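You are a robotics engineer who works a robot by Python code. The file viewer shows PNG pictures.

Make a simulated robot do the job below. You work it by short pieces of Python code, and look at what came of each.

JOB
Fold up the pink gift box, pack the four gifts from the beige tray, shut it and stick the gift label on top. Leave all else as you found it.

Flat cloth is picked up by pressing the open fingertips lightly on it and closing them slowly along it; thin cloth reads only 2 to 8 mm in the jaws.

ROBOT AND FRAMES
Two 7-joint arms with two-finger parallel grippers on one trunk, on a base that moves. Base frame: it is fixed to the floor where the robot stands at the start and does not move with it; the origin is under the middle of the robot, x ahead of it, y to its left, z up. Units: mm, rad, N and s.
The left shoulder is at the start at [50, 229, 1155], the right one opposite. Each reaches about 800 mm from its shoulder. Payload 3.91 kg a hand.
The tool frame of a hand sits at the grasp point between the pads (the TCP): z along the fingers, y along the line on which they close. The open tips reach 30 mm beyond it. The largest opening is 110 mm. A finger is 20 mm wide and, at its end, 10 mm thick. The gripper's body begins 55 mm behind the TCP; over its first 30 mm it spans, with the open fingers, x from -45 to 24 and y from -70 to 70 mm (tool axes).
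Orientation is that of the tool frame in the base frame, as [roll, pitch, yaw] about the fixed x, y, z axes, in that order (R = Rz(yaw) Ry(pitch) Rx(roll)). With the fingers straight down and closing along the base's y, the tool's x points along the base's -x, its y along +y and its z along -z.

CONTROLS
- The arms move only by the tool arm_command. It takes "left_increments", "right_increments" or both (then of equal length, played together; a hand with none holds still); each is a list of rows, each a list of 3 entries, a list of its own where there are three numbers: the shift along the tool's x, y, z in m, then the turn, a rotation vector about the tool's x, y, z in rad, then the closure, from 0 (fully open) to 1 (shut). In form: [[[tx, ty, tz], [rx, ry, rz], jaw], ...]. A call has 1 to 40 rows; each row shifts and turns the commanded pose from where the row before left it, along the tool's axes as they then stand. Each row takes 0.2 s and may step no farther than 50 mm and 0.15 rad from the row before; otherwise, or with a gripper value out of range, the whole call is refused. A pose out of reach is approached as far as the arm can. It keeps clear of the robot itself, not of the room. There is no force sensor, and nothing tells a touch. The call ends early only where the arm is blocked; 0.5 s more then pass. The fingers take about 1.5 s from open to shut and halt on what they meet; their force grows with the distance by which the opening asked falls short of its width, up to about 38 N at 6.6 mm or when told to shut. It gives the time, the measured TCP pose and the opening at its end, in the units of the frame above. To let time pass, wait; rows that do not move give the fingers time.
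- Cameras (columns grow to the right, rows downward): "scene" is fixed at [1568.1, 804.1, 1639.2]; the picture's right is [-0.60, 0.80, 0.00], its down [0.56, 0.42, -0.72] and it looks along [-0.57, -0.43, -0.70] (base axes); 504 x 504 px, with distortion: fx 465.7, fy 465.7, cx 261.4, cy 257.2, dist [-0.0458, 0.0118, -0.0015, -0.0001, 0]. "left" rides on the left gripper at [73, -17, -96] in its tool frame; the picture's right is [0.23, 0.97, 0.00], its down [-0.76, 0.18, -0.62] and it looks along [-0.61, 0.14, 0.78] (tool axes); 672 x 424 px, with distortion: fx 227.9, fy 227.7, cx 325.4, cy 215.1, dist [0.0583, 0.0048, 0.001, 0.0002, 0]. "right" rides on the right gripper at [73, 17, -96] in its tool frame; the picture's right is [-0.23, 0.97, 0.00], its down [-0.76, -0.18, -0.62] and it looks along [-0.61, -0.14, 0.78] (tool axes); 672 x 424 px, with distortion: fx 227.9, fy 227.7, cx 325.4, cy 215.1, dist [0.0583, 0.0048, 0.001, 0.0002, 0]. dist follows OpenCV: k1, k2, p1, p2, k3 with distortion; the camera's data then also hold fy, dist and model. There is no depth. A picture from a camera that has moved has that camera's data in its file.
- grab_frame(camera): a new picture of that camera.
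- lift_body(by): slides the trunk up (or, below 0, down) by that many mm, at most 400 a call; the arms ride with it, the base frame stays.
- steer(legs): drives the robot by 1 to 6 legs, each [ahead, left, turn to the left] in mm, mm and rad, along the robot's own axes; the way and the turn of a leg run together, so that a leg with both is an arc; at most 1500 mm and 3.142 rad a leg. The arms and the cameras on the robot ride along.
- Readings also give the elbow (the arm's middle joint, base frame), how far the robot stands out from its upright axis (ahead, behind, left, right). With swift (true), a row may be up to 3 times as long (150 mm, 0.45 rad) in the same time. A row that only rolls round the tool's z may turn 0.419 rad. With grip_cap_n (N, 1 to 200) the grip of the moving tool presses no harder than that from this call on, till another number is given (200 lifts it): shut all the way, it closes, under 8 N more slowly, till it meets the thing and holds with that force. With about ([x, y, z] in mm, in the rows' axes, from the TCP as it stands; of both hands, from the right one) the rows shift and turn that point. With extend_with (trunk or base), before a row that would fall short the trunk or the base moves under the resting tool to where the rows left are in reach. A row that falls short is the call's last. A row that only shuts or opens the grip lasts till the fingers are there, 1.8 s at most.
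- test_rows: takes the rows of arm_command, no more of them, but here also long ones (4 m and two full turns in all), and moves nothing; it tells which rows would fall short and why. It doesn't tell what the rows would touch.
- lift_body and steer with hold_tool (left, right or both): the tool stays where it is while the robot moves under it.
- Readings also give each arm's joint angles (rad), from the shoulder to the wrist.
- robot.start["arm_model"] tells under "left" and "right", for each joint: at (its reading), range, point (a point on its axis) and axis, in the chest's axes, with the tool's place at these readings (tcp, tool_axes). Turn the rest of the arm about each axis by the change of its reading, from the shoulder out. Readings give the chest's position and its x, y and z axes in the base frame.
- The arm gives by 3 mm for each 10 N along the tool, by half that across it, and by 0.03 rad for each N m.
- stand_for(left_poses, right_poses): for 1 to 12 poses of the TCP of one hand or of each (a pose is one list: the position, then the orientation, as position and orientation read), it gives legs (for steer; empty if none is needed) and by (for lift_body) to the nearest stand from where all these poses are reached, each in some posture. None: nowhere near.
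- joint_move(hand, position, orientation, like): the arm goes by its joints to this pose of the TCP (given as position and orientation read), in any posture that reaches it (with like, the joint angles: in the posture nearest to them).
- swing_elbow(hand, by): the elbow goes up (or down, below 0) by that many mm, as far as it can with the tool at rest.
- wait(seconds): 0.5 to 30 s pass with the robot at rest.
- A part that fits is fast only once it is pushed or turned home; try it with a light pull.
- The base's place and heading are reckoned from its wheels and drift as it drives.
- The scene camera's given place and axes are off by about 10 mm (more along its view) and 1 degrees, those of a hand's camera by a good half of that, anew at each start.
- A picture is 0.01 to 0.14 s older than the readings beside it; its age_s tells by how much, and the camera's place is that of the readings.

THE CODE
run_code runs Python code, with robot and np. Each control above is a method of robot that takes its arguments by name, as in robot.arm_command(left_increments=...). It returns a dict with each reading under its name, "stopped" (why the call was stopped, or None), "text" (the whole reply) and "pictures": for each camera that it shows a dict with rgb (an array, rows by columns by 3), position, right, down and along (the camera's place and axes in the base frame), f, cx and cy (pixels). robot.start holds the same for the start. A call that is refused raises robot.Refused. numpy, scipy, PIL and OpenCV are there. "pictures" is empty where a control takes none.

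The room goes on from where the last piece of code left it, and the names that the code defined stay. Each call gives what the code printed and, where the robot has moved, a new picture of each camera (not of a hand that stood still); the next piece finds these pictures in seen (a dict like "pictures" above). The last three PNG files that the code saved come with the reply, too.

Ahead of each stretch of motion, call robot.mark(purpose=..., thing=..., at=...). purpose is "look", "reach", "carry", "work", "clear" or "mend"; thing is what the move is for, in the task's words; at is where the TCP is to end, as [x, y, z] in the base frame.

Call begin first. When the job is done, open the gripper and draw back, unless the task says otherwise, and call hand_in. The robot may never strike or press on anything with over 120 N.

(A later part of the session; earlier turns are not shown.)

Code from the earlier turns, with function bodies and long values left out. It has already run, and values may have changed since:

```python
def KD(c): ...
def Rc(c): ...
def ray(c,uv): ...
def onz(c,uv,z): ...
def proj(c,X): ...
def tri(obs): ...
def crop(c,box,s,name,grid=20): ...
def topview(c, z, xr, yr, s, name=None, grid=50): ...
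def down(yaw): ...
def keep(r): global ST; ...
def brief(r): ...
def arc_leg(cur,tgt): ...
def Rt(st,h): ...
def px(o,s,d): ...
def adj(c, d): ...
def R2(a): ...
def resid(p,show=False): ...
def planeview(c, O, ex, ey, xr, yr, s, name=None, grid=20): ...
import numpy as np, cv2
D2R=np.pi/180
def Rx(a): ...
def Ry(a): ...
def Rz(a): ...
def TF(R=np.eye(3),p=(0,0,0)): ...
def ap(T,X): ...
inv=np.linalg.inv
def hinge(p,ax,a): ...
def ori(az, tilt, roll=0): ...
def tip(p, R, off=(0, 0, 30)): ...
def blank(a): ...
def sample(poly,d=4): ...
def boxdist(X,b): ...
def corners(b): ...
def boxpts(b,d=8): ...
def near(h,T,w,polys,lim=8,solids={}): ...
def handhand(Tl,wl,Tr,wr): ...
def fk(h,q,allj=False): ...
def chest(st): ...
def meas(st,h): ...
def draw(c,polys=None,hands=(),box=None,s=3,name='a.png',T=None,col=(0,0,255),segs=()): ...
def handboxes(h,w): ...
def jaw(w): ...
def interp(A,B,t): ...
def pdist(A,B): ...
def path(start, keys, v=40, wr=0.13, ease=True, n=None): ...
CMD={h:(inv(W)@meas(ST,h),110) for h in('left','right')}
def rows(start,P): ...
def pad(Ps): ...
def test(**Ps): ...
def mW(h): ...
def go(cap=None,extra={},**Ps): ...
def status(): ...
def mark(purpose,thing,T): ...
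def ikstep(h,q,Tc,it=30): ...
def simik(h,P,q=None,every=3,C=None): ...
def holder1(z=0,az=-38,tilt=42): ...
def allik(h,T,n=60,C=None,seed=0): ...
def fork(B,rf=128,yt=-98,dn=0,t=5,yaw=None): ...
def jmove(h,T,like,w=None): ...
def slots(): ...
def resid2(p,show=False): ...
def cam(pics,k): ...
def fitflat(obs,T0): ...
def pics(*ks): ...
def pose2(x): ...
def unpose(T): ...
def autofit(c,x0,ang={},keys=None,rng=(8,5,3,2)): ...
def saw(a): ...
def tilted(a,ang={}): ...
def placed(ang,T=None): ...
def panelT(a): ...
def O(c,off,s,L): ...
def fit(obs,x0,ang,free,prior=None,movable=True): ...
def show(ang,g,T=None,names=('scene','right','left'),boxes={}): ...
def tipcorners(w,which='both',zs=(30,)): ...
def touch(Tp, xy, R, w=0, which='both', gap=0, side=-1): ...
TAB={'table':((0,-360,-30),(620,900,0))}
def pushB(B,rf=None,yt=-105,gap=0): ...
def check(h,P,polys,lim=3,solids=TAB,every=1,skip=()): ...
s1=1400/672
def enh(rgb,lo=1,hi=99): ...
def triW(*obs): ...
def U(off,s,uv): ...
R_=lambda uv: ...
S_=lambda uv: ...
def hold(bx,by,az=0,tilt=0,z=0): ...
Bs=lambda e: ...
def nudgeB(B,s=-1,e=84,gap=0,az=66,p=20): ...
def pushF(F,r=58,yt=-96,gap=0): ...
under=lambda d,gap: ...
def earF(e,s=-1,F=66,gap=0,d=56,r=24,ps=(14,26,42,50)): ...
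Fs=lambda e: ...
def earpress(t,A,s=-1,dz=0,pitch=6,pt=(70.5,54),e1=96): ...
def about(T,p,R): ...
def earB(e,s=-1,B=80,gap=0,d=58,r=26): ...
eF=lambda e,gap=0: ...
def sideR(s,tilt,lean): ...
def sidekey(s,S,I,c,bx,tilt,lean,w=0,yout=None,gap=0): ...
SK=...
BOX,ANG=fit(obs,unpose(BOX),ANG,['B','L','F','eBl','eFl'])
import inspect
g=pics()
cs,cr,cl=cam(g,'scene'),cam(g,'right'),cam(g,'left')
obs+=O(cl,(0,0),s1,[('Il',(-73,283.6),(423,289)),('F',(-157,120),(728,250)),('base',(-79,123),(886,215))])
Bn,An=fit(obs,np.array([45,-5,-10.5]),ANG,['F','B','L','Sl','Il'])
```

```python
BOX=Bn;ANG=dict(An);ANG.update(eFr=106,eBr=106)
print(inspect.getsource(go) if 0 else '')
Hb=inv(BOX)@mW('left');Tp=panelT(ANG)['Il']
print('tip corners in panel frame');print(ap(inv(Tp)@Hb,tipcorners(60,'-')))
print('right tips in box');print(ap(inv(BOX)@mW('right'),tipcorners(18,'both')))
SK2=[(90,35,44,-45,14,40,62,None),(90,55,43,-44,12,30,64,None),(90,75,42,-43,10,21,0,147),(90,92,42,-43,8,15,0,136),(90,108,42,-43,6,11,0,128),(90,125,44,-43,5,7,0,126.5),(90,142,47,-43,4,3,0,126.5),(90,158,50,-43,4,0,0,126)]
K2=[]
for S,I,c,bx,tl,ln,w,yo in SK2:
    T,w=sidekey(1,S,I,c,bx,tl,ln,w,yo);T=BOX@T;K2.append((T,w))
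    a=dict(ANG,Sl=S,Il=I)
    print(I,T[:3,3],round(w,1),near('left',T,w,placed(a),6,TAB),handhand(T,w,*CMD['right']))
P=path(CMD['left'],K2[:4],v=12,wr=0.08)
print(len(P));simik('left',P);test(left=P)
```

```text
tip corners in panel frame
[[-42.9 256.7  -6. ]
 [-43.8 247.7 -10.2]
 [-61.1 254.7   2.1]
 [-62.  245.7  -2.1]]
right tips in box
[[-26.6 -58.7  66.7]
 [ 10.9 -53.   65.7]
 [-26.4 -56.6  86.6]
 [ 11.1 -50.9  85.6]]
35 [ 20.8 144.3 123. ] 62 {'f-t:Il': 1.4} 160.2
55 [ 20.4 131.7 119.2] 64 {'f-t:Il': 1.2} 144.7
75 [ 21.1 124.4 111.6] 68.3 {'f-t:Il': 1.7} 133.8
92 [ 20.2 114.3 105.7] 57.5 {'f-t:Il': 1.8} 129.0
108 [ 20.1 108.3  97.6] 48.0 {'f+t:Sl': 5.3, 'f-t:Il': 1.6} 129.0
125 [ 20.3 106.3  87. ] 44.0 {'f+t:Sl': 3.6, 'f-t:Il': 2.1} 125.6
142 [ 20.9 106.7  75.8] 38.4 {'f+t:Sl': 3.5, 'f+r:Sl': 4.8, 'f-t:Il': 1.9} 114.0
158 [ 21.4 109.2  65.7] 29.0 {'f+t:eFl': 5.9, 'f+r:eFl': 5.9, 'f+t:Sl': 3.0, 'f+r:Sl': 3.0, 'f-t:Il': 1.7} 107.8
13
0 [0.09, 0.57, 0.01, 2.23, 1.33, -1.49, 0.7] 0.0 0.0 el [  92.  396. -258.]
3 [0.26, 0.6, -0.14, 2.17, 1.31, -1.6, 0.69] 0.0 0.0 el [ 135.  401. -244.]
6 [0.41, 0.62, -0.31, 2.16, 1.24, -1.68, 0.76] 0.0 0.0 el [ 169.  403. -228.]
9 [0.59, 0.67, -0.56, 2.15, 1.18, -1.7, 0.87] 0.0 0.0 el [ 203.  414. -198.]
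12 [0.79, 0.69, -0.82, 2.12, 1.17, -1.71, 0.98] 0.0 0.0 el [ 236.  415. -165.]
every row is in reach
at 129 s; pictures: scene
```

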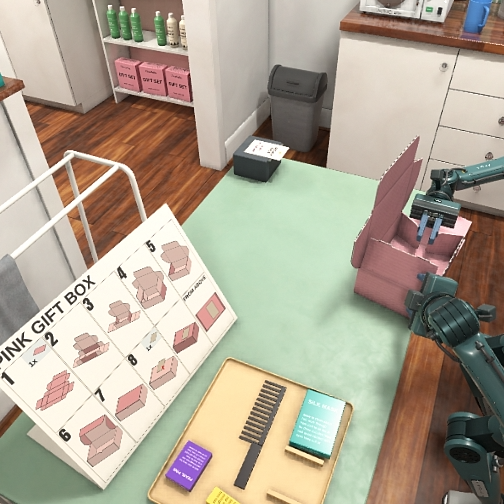

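```python
SK2=[(S,I,c,-49,tl,ln,w,yo) for S,I,c,bx,tl,ln,w,yo in SK2]
K2=[]
for S,I,c,bx,tl,ln,w,yo in SK2:
    T,w=sidekey(1,S,I,c,bx,tl,ln,w,yo);K2.append((BOX@T,w))
P=path(CMD['left'],K2[:4],v=10,wr=0.08)
mark('work','gift box: roll left inner wall in',P[-1][0])
go(left=P)
g=pics();ANG.update(Sl=90,Il=92);show(ANG,g,boxes={'scene':(300,110,504,420)})
```

```text
left W [ 13.3 114.6 107.7] err [-1.1 -0.8  2. ] rot [-0. -0. -0.] w 58.0 q [0.71, 0.64, -0.72, 2.15, 1.13, -1.8, 0.96]
right W [ 24.3 -91.3  78.3] err [1.3 0.6 2.9] rot [ 0.1 -0.  -0.2] w 17.8 q [0.49, 0.83, -0.89, 1.72, -0.71, 0.88, -1.61]
t 132.3 chest [-376.4    4.1  334.5]
at 132 s; pictures: scene, left, a.png, b.png, c.png
```

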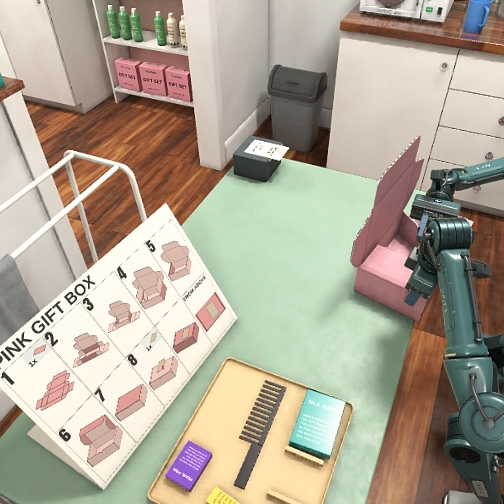

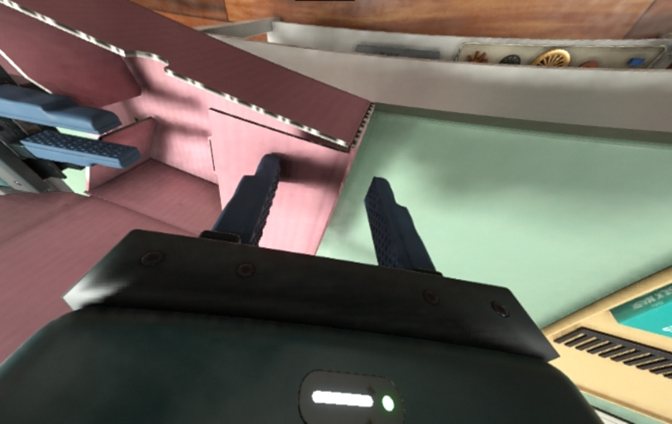

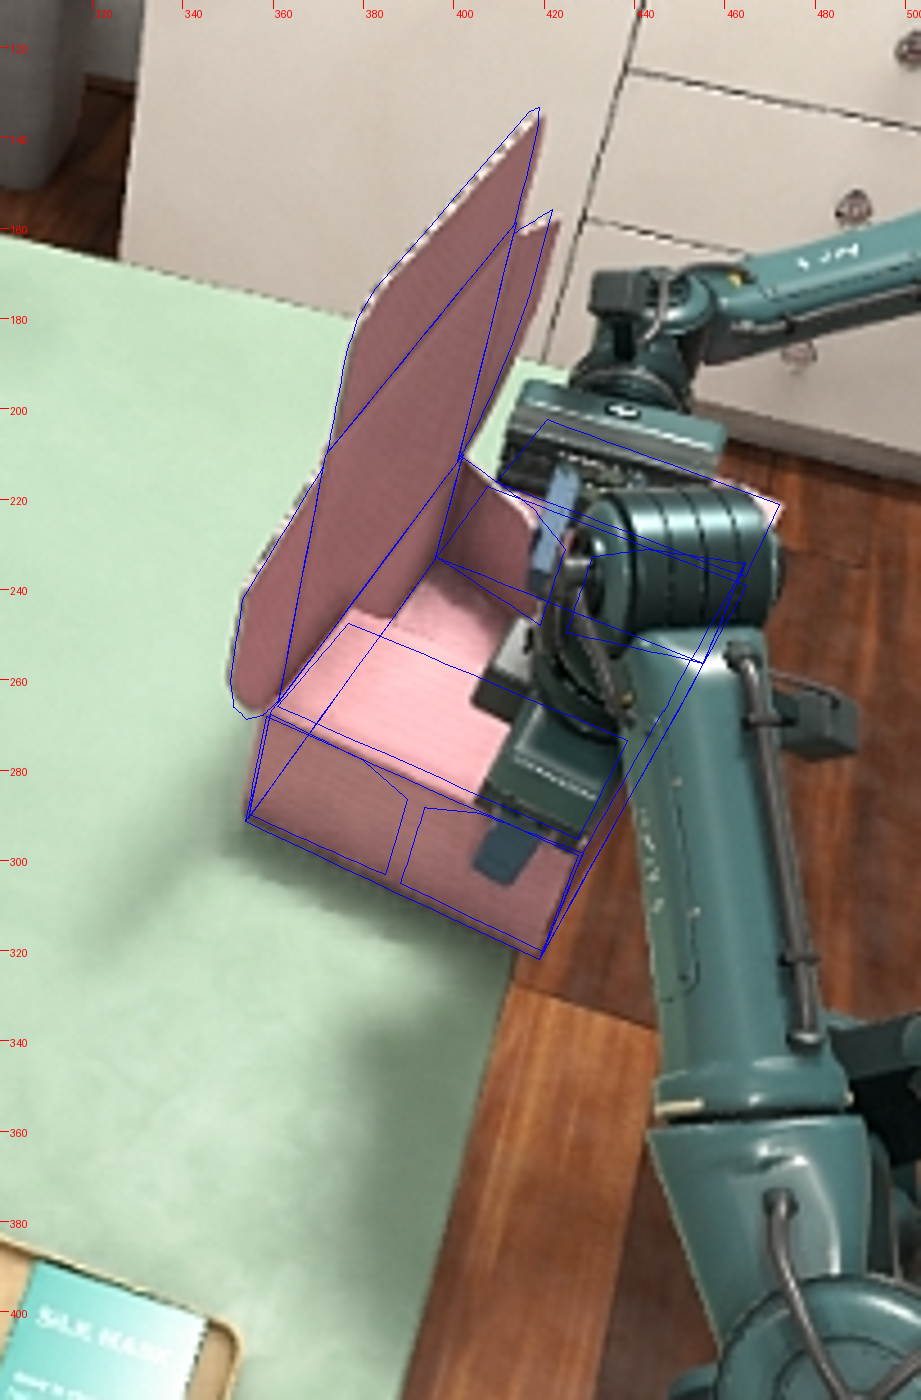

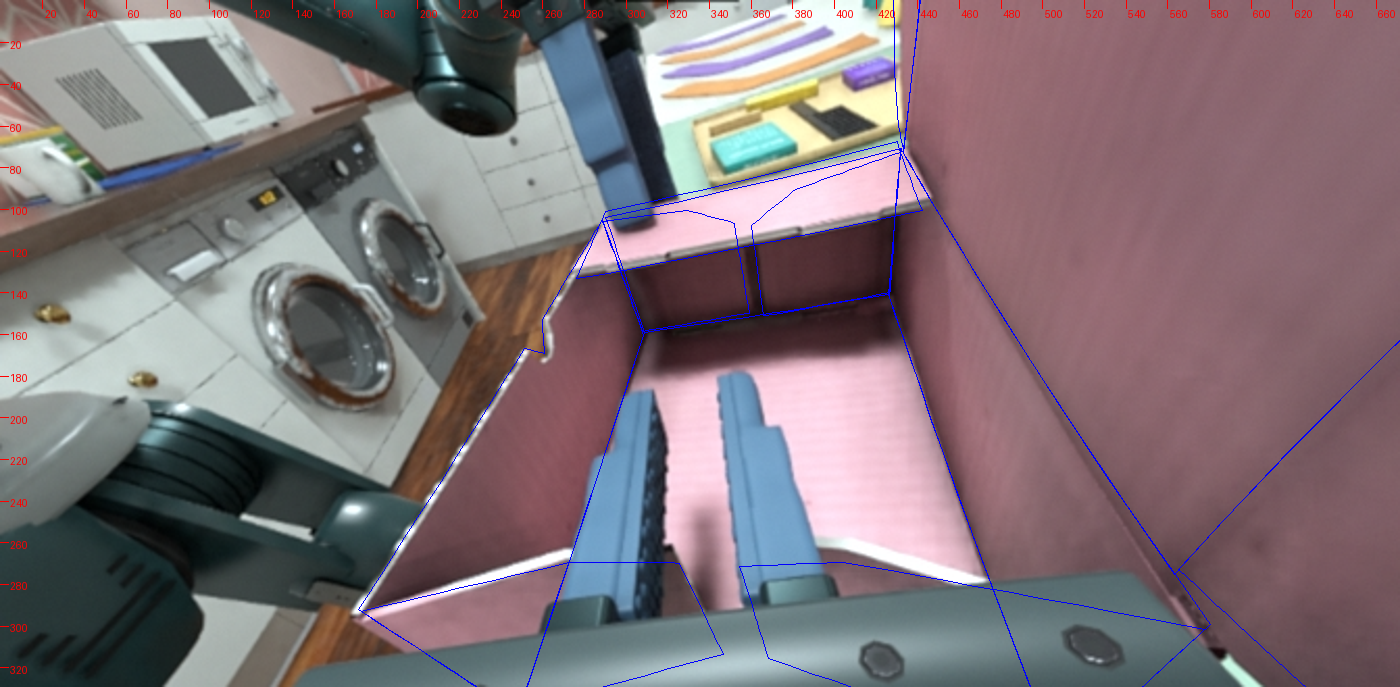

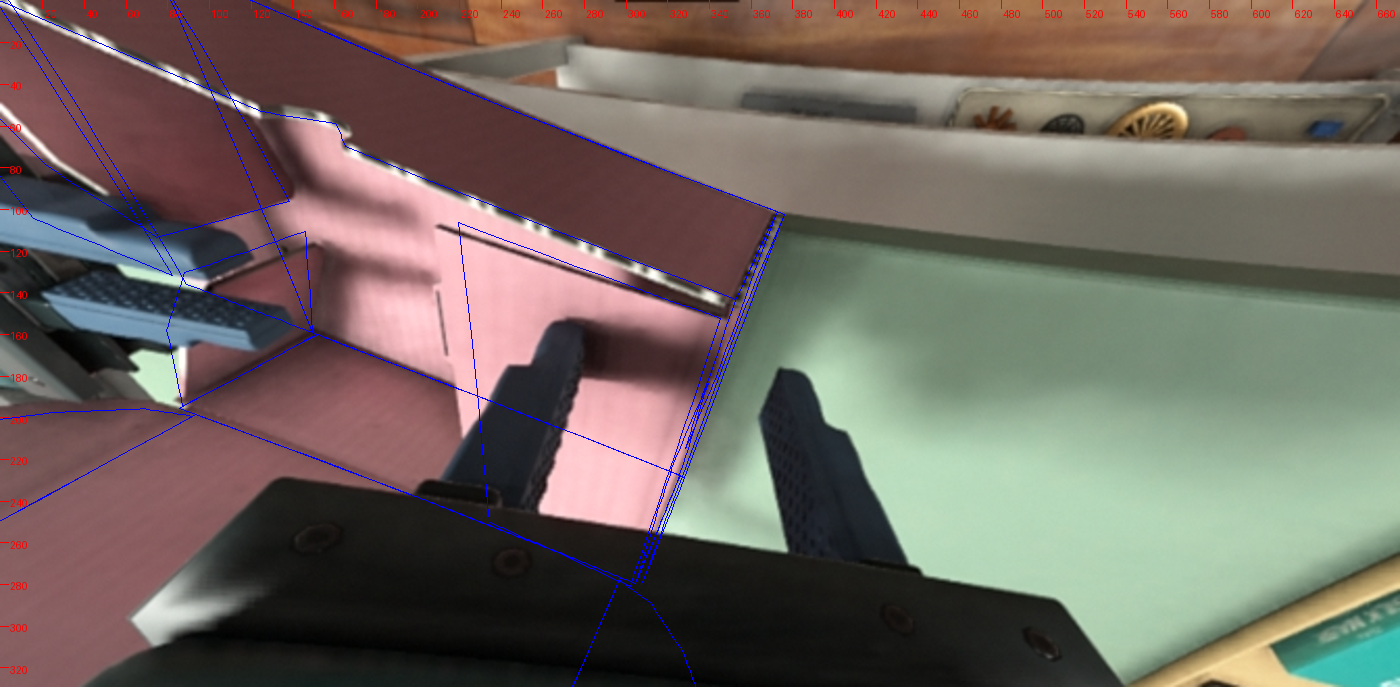

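```python
cs,cr,cl=cam(g,'scene'),cam(g,'right'),cam(g,'left')
crop(enh(cr['rgb']),(260,50,470,180),6.5,'a.png')
crop(enh(cl['rgb']),(190,80,400,270),6.5,'b.png')
crop(enh(cs['rgb']),(340,225,440,330),12,'c.png')
```

```text
at 132 s; pictures: a.png, b.png, c.png
```

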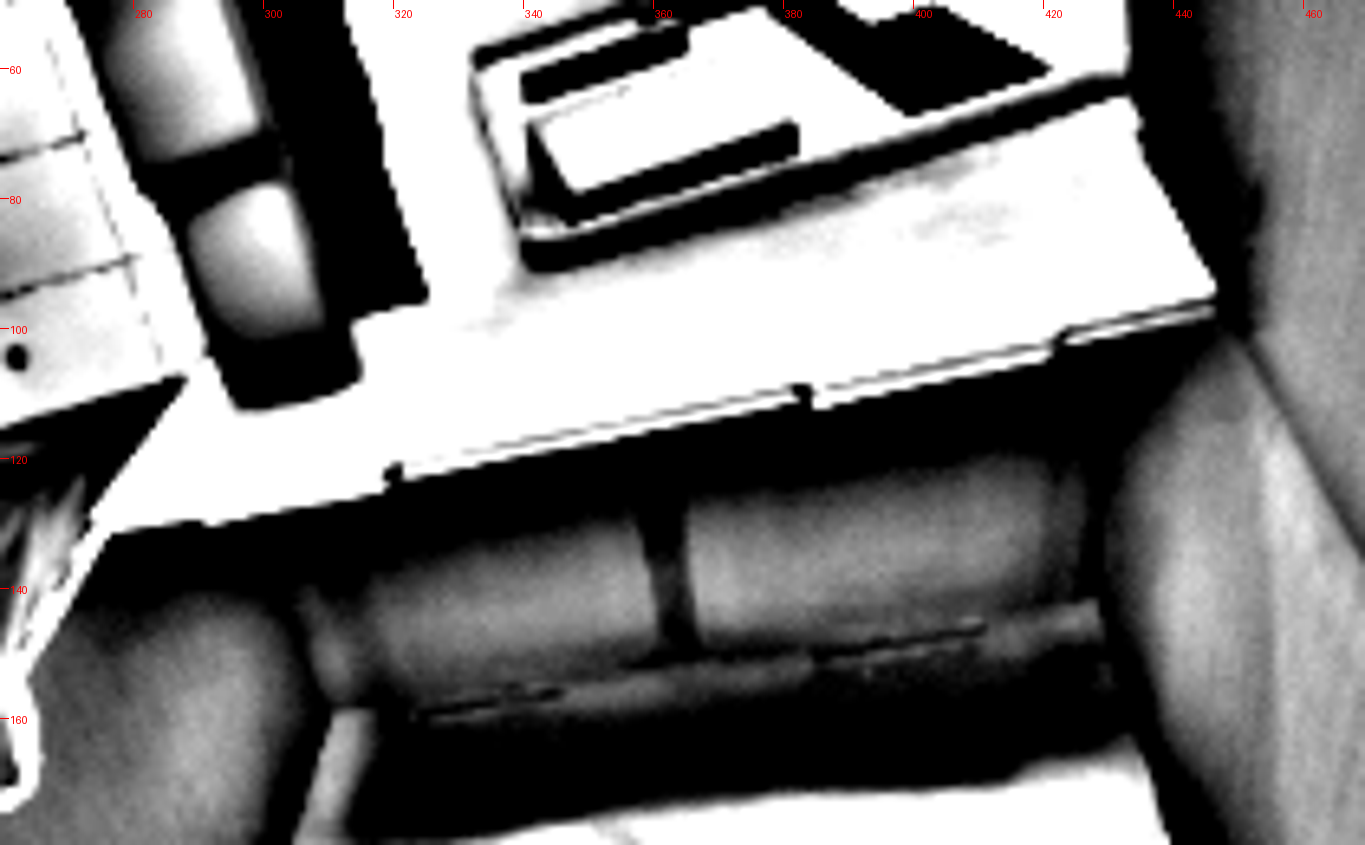

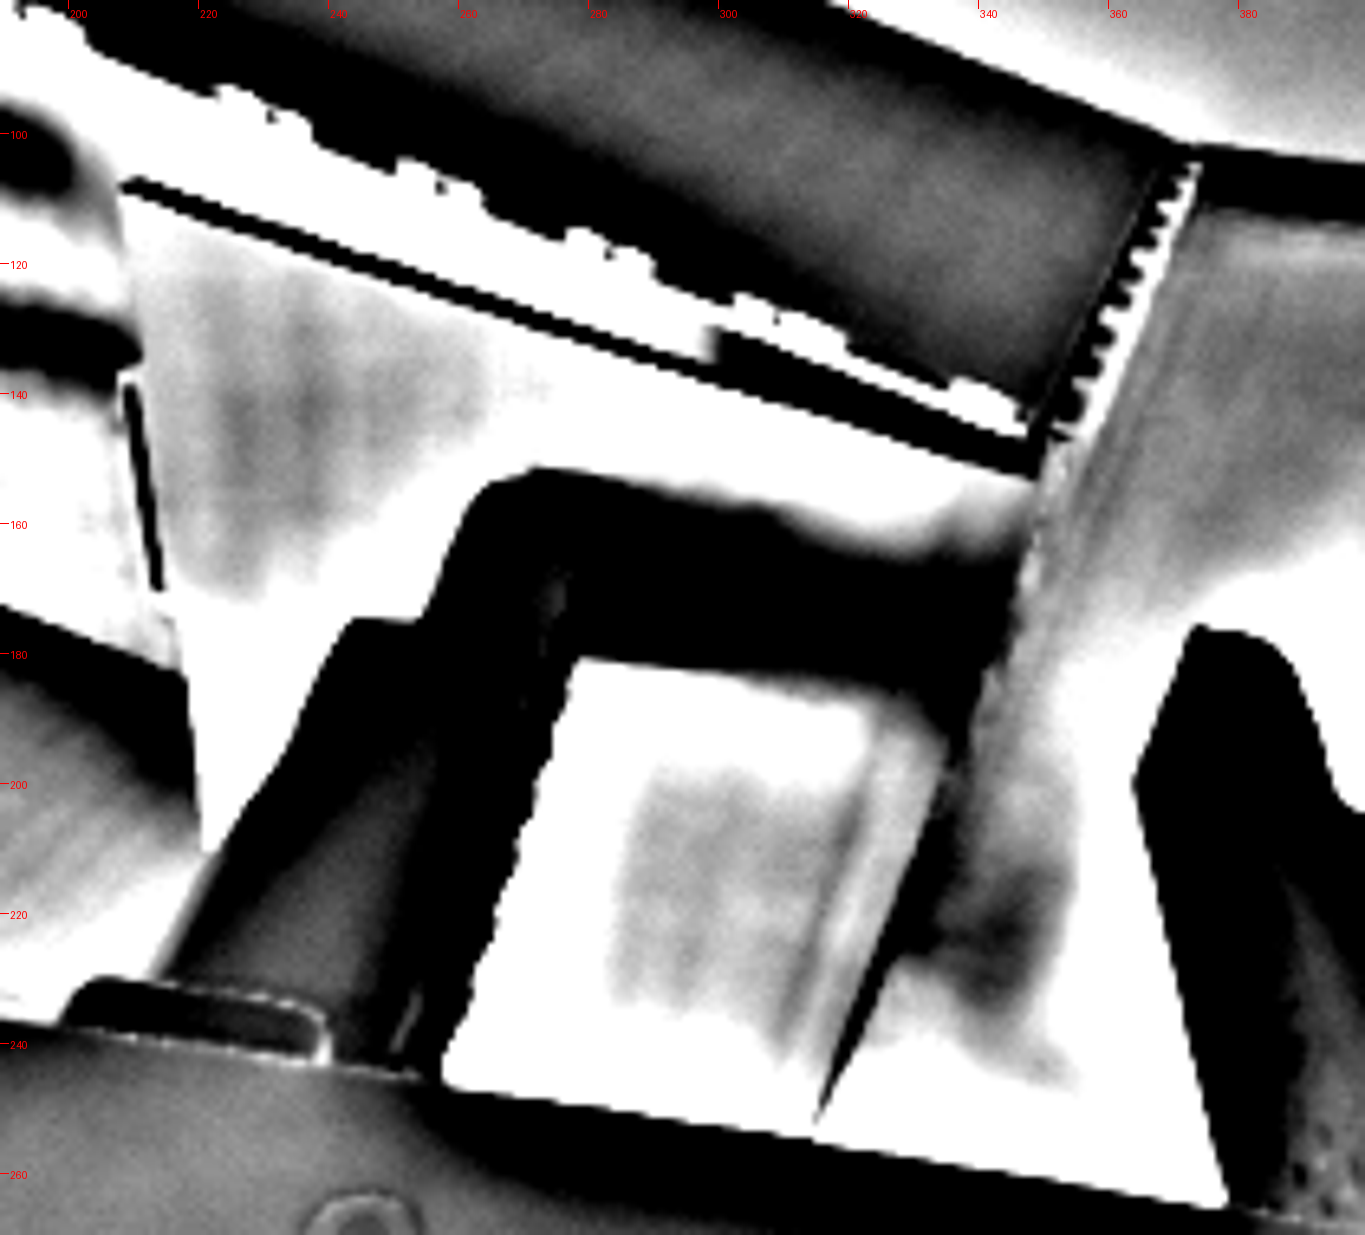

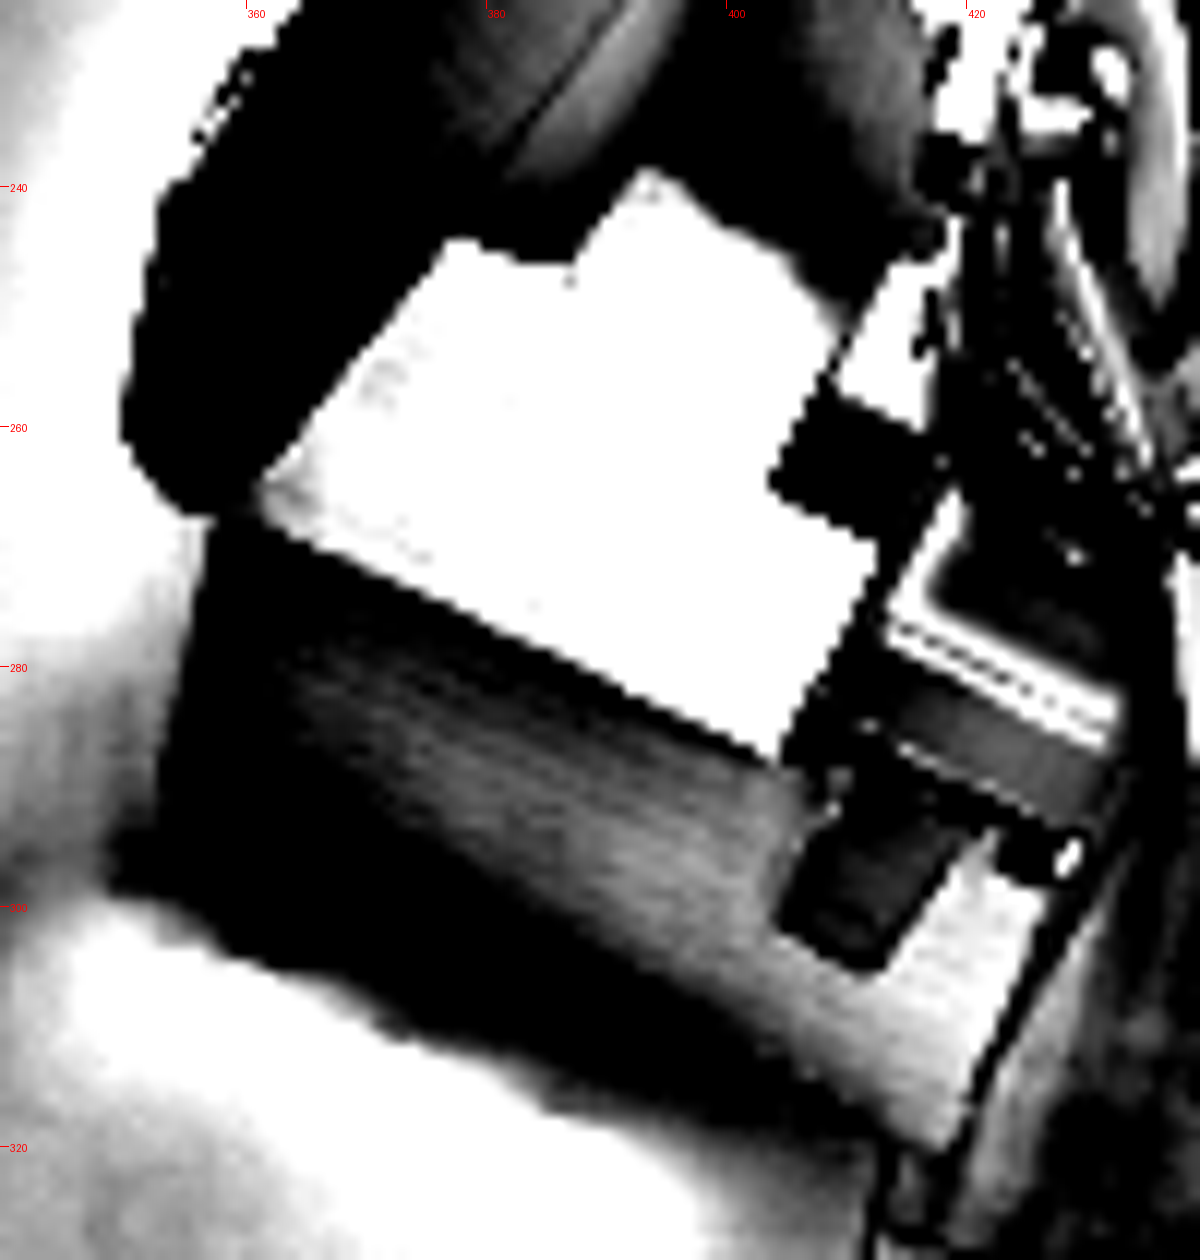

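```python
B_=BOX@TF((0,-1.5,0),np.eye(3)) if 0 else BOX.copy()
B_[:3,3]+=BOX[:3,:3]@np.array([0,-1.0,0])
K3=[(B_@inv(BOX)@T,w) for T,w in K2[4:]]
str1=B_@tip((-47,117.5,33),ori(0,2,0))
str2=B_@tip((-47,119.6,30),ori(0,0,0))
K3+=[(str1,17),(str2,10)]
P=path(CMD['left'],K3,v=7,wr=0.06)
print(len(P),[round(w,1) for T,w in P]);test(left=P)
mark('work','gift box: roll left inner wall in',P[-1][0])
go(left=P+[P[-1]]*2)
g=pics();ANG.update(Sl=90,Il=180);show(ANG,g,boxes={'scene':(300,110,504,420)})
```

```text
14 [np.float64(55.9), np.float64(52.7), np.float64(49.4), np.float64(47.2), np.float64(45.7), np.float64(44.2), np.float64(42.3), np.float64(40.2), np.float64(37.8), np.float64(33.1), np.float64(27.7), np.float64(18.6), np.float64(12.7), np.float64(10.0)]
every row is in reach
left W [ 18.7 110.2  69.7] err [-2.2 -6.3  9.7] rot [-1.7 -0.6 -0.6] w 19.7 q [0.97, 0.62, -1.13, 2.0, 1.16, -1.78, 1.05]
right W [ 24.7 -91.3  78.7] err [1.7 0.6 3.3] rot [ 0.3 -0.1 -0.1] w 17.8 q [0.49, 0.83, -0.89, 1.72, -0.71, 0.87, -1.61]
t 135.5 chest [-377.7    4.5  335.7]
at 136 s; pictures: scene, left, a.png, b.png, c.png
```

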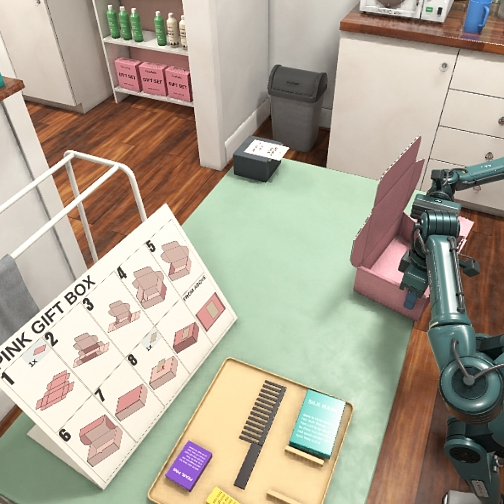

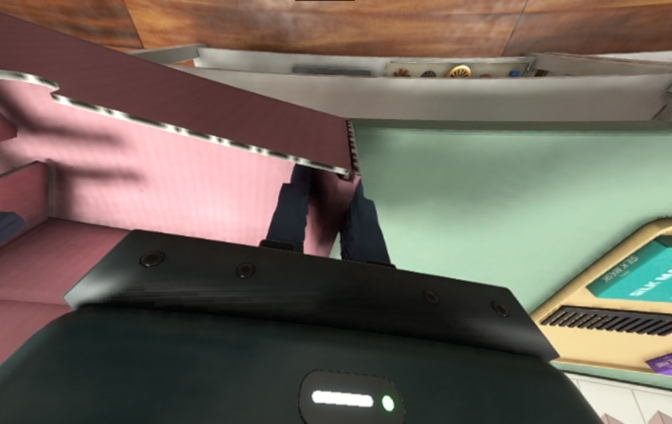

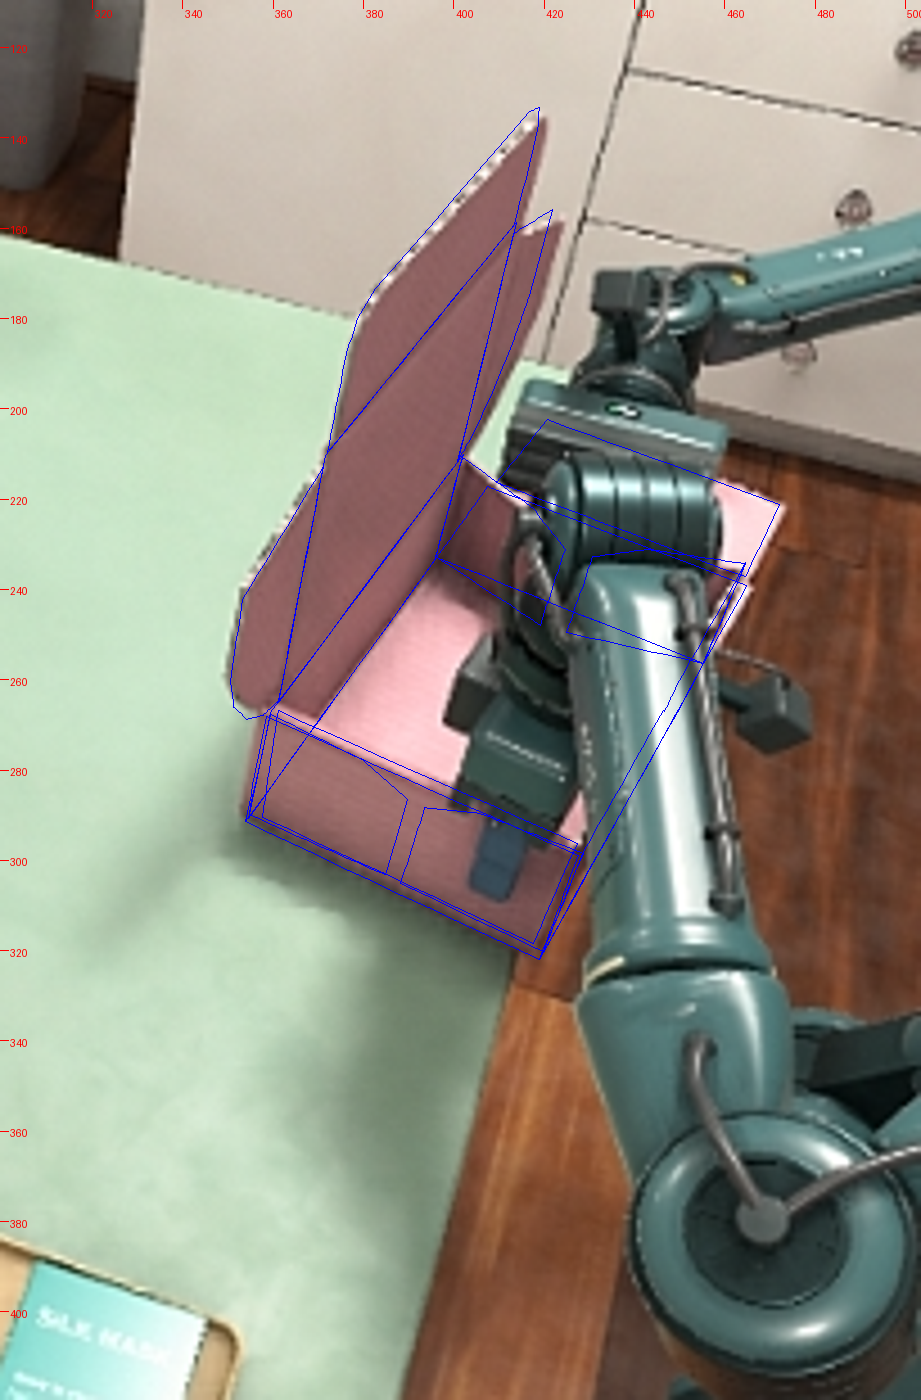

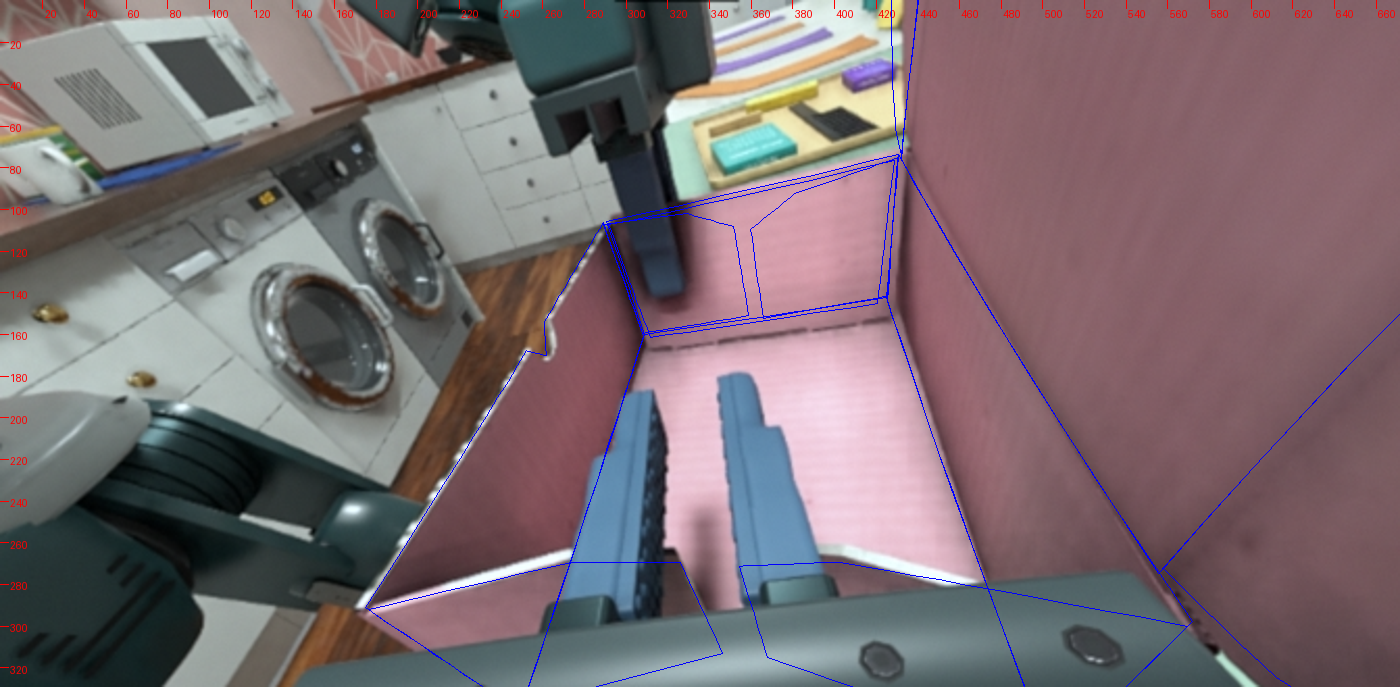

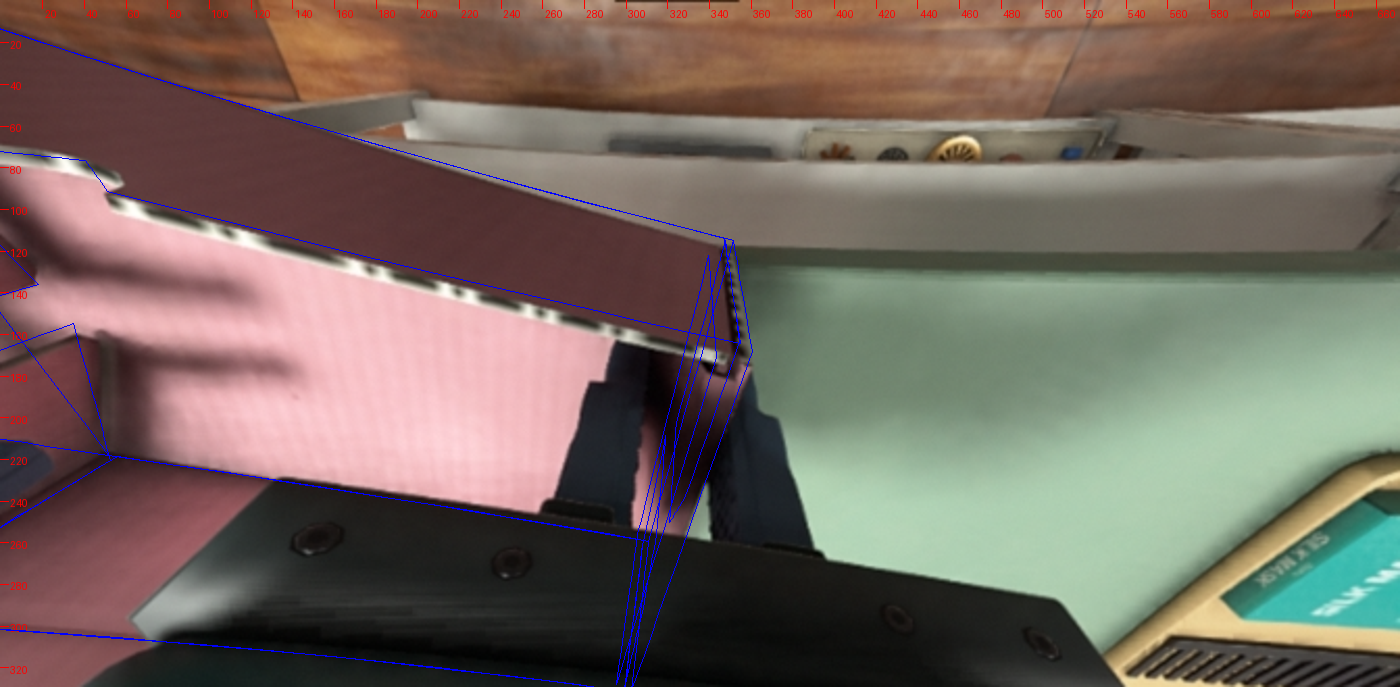

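```python
Tq=B_@tip((-47,117.5,41),ori(0,0,0))
P=path(CMD['left'],[(Tq,10)],v=3,wr=0.06)
mark('work','gift box: press left inner wall out',Tq)
go(left=P+[P[-1]]*2)
g=pics();cs,cr,cl=cam(g,'scene'),cam(g,'right'),cam(g,'left')
crop(cr,(260,50,470,190),6.5,'a.png');crop(cl,(240,90,420,270),6,'b.png')
```

```text
left W [ 18.7 113.2  71.5] err [-1.8 -1.3  0.5] rot [-1.1 -0.4 -0.6] w 19.2 q [1.02, 0.63, -1.19, 2.0, 1.19, -1.76, 1.07]
right W [ 24.9 -90.9  79.4] err [1.9 1.  4. ] rot [ 0.1 -0.1 -0. ] w 17.8 q [0.48, 0.83, -0.89, 1.72, -0.71, 0.88, -1.62]
t 137.0 chest [-375.8    5.   336.8]
at 137 s; pictures: scene, a.png, b.png
```

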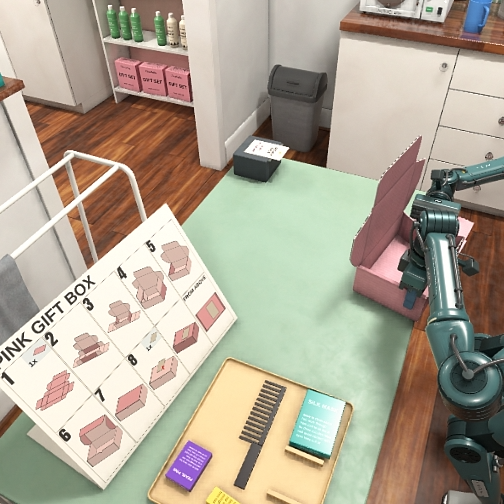

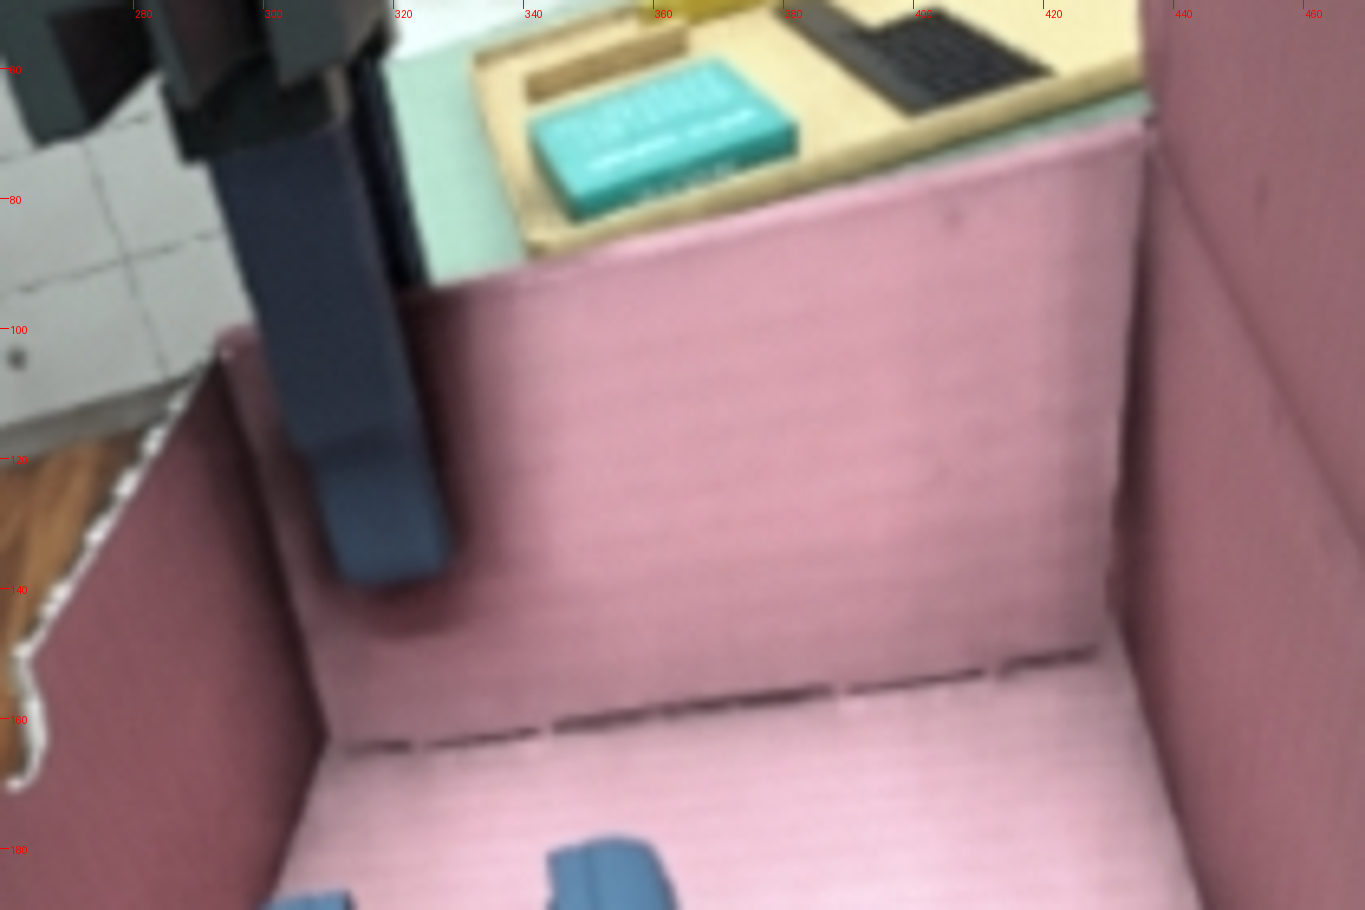

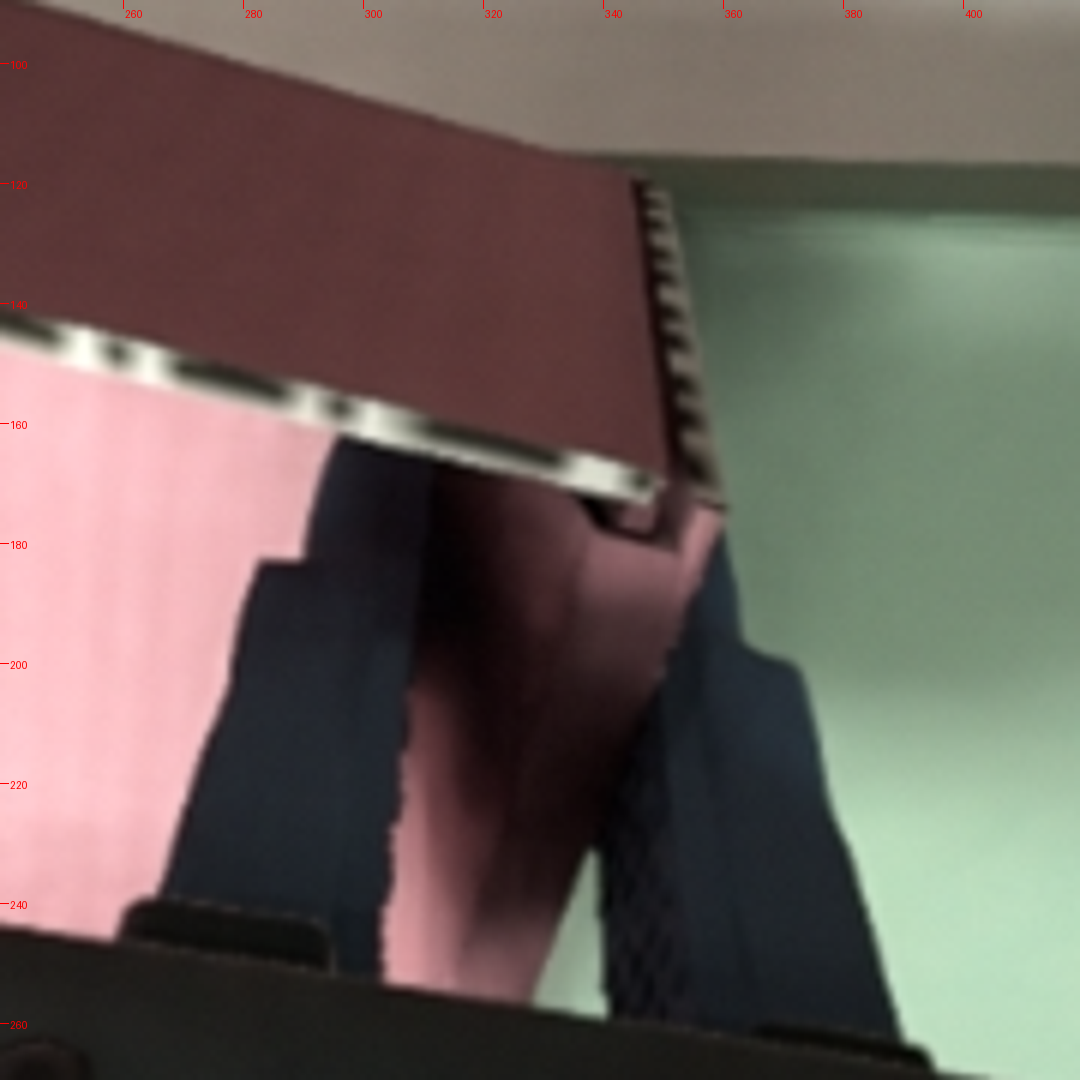

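```python
Hb=inv(BOX)@mW('left');w=ST['left_grip_width']
print(ap(Hb,[[0,w/2,30],[0,w/2,-8],[0,-w/2,30]]))
def lowpinch(s,bx,byi,zi,phi,yo=124.15,w=None):
    # inner fingertip's inner edge at (bx, s*byi, zi); outer finger just at the rim's outer corner
    R=Rx(s*phi)@ori(0,0,0);c,sn=np.cos(phi*D2R),np.sin(phi*D2R)
    w=(yo-byi)*c+max(79-zi,0)*sn if w is None else w
    return tip((bx,s*byi,zi),R,(0,-s*w/2,30)),w
obs=O(cr,(260,50),6.5,[('base',(79,122,2.3),(1108,610))])
for byi,zi,phi in[(99,36,1),(91,12,6),(115,14,6)]:
    T,w=lowpinch(1,-45,byi,zi,phi);print(T[:3,3],w,ap(T,[[0,-w/2,30],[0,w/2,30]]))
    print(near('left',BOX@T,w,placed(dict(ANG,Il=163 if byi<110 else 180)),8,TAB),handhand(BOX@T,w,*CMD['right']))
show(dict(ANG,Il=163),g,boxes={'scene':(300,110,504,420)})
```

```text
[[-48.1 124.   41.3]
 [-48.5 124.7  79.3]
 [-48.3 104.8  41.7]]
[-45.  111.4  66.2] 25.89662300998644 [[-45.   99.   36. ]
 [-45.  124.9  36.5]]
{'f+t:eFl': 4.4, 'f+r:eFl': 4.1, 'f+t:Sl': 1.5, 'f+r:Sl': 1.2, 'f+r:Il': 7.9, 'f-t:Il': 3.8} 105.2
[-45.  107.7  43.9] 39.97180787039105 [[-45.   91.   12. ]
 [-45.  130.8  16.2]]
{'f+r:eFl': 4.4, 'f+t:Sl': 5.1, 'f+r:Sl': 1.2, 'f+c:Sl': 5.2, 'f+r:Il': 7.8, 'f-t:Il': 4.5} 90.6
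[-45.  119.8  44.7] 15.894225455017182 [[-45.  115.   14. ]
 [-45.  130.8  15.7]]
{'f+r:eFl': 4.4, 'f+c:eFl': 7.7, 'f-t:eFl': 5.2, 'f-r:eFl': 7.8, 'f+t:Sl': 5.2, 'f+r:Sl': 1.2, 'f+c:Sl': 4.7, 'f+r:Il': 7.9, 'f-t:Il': 1.3, 'f-r:Il': 3.9} 102.4
at 137 s; pictures: a.png, b.png, c.png
```

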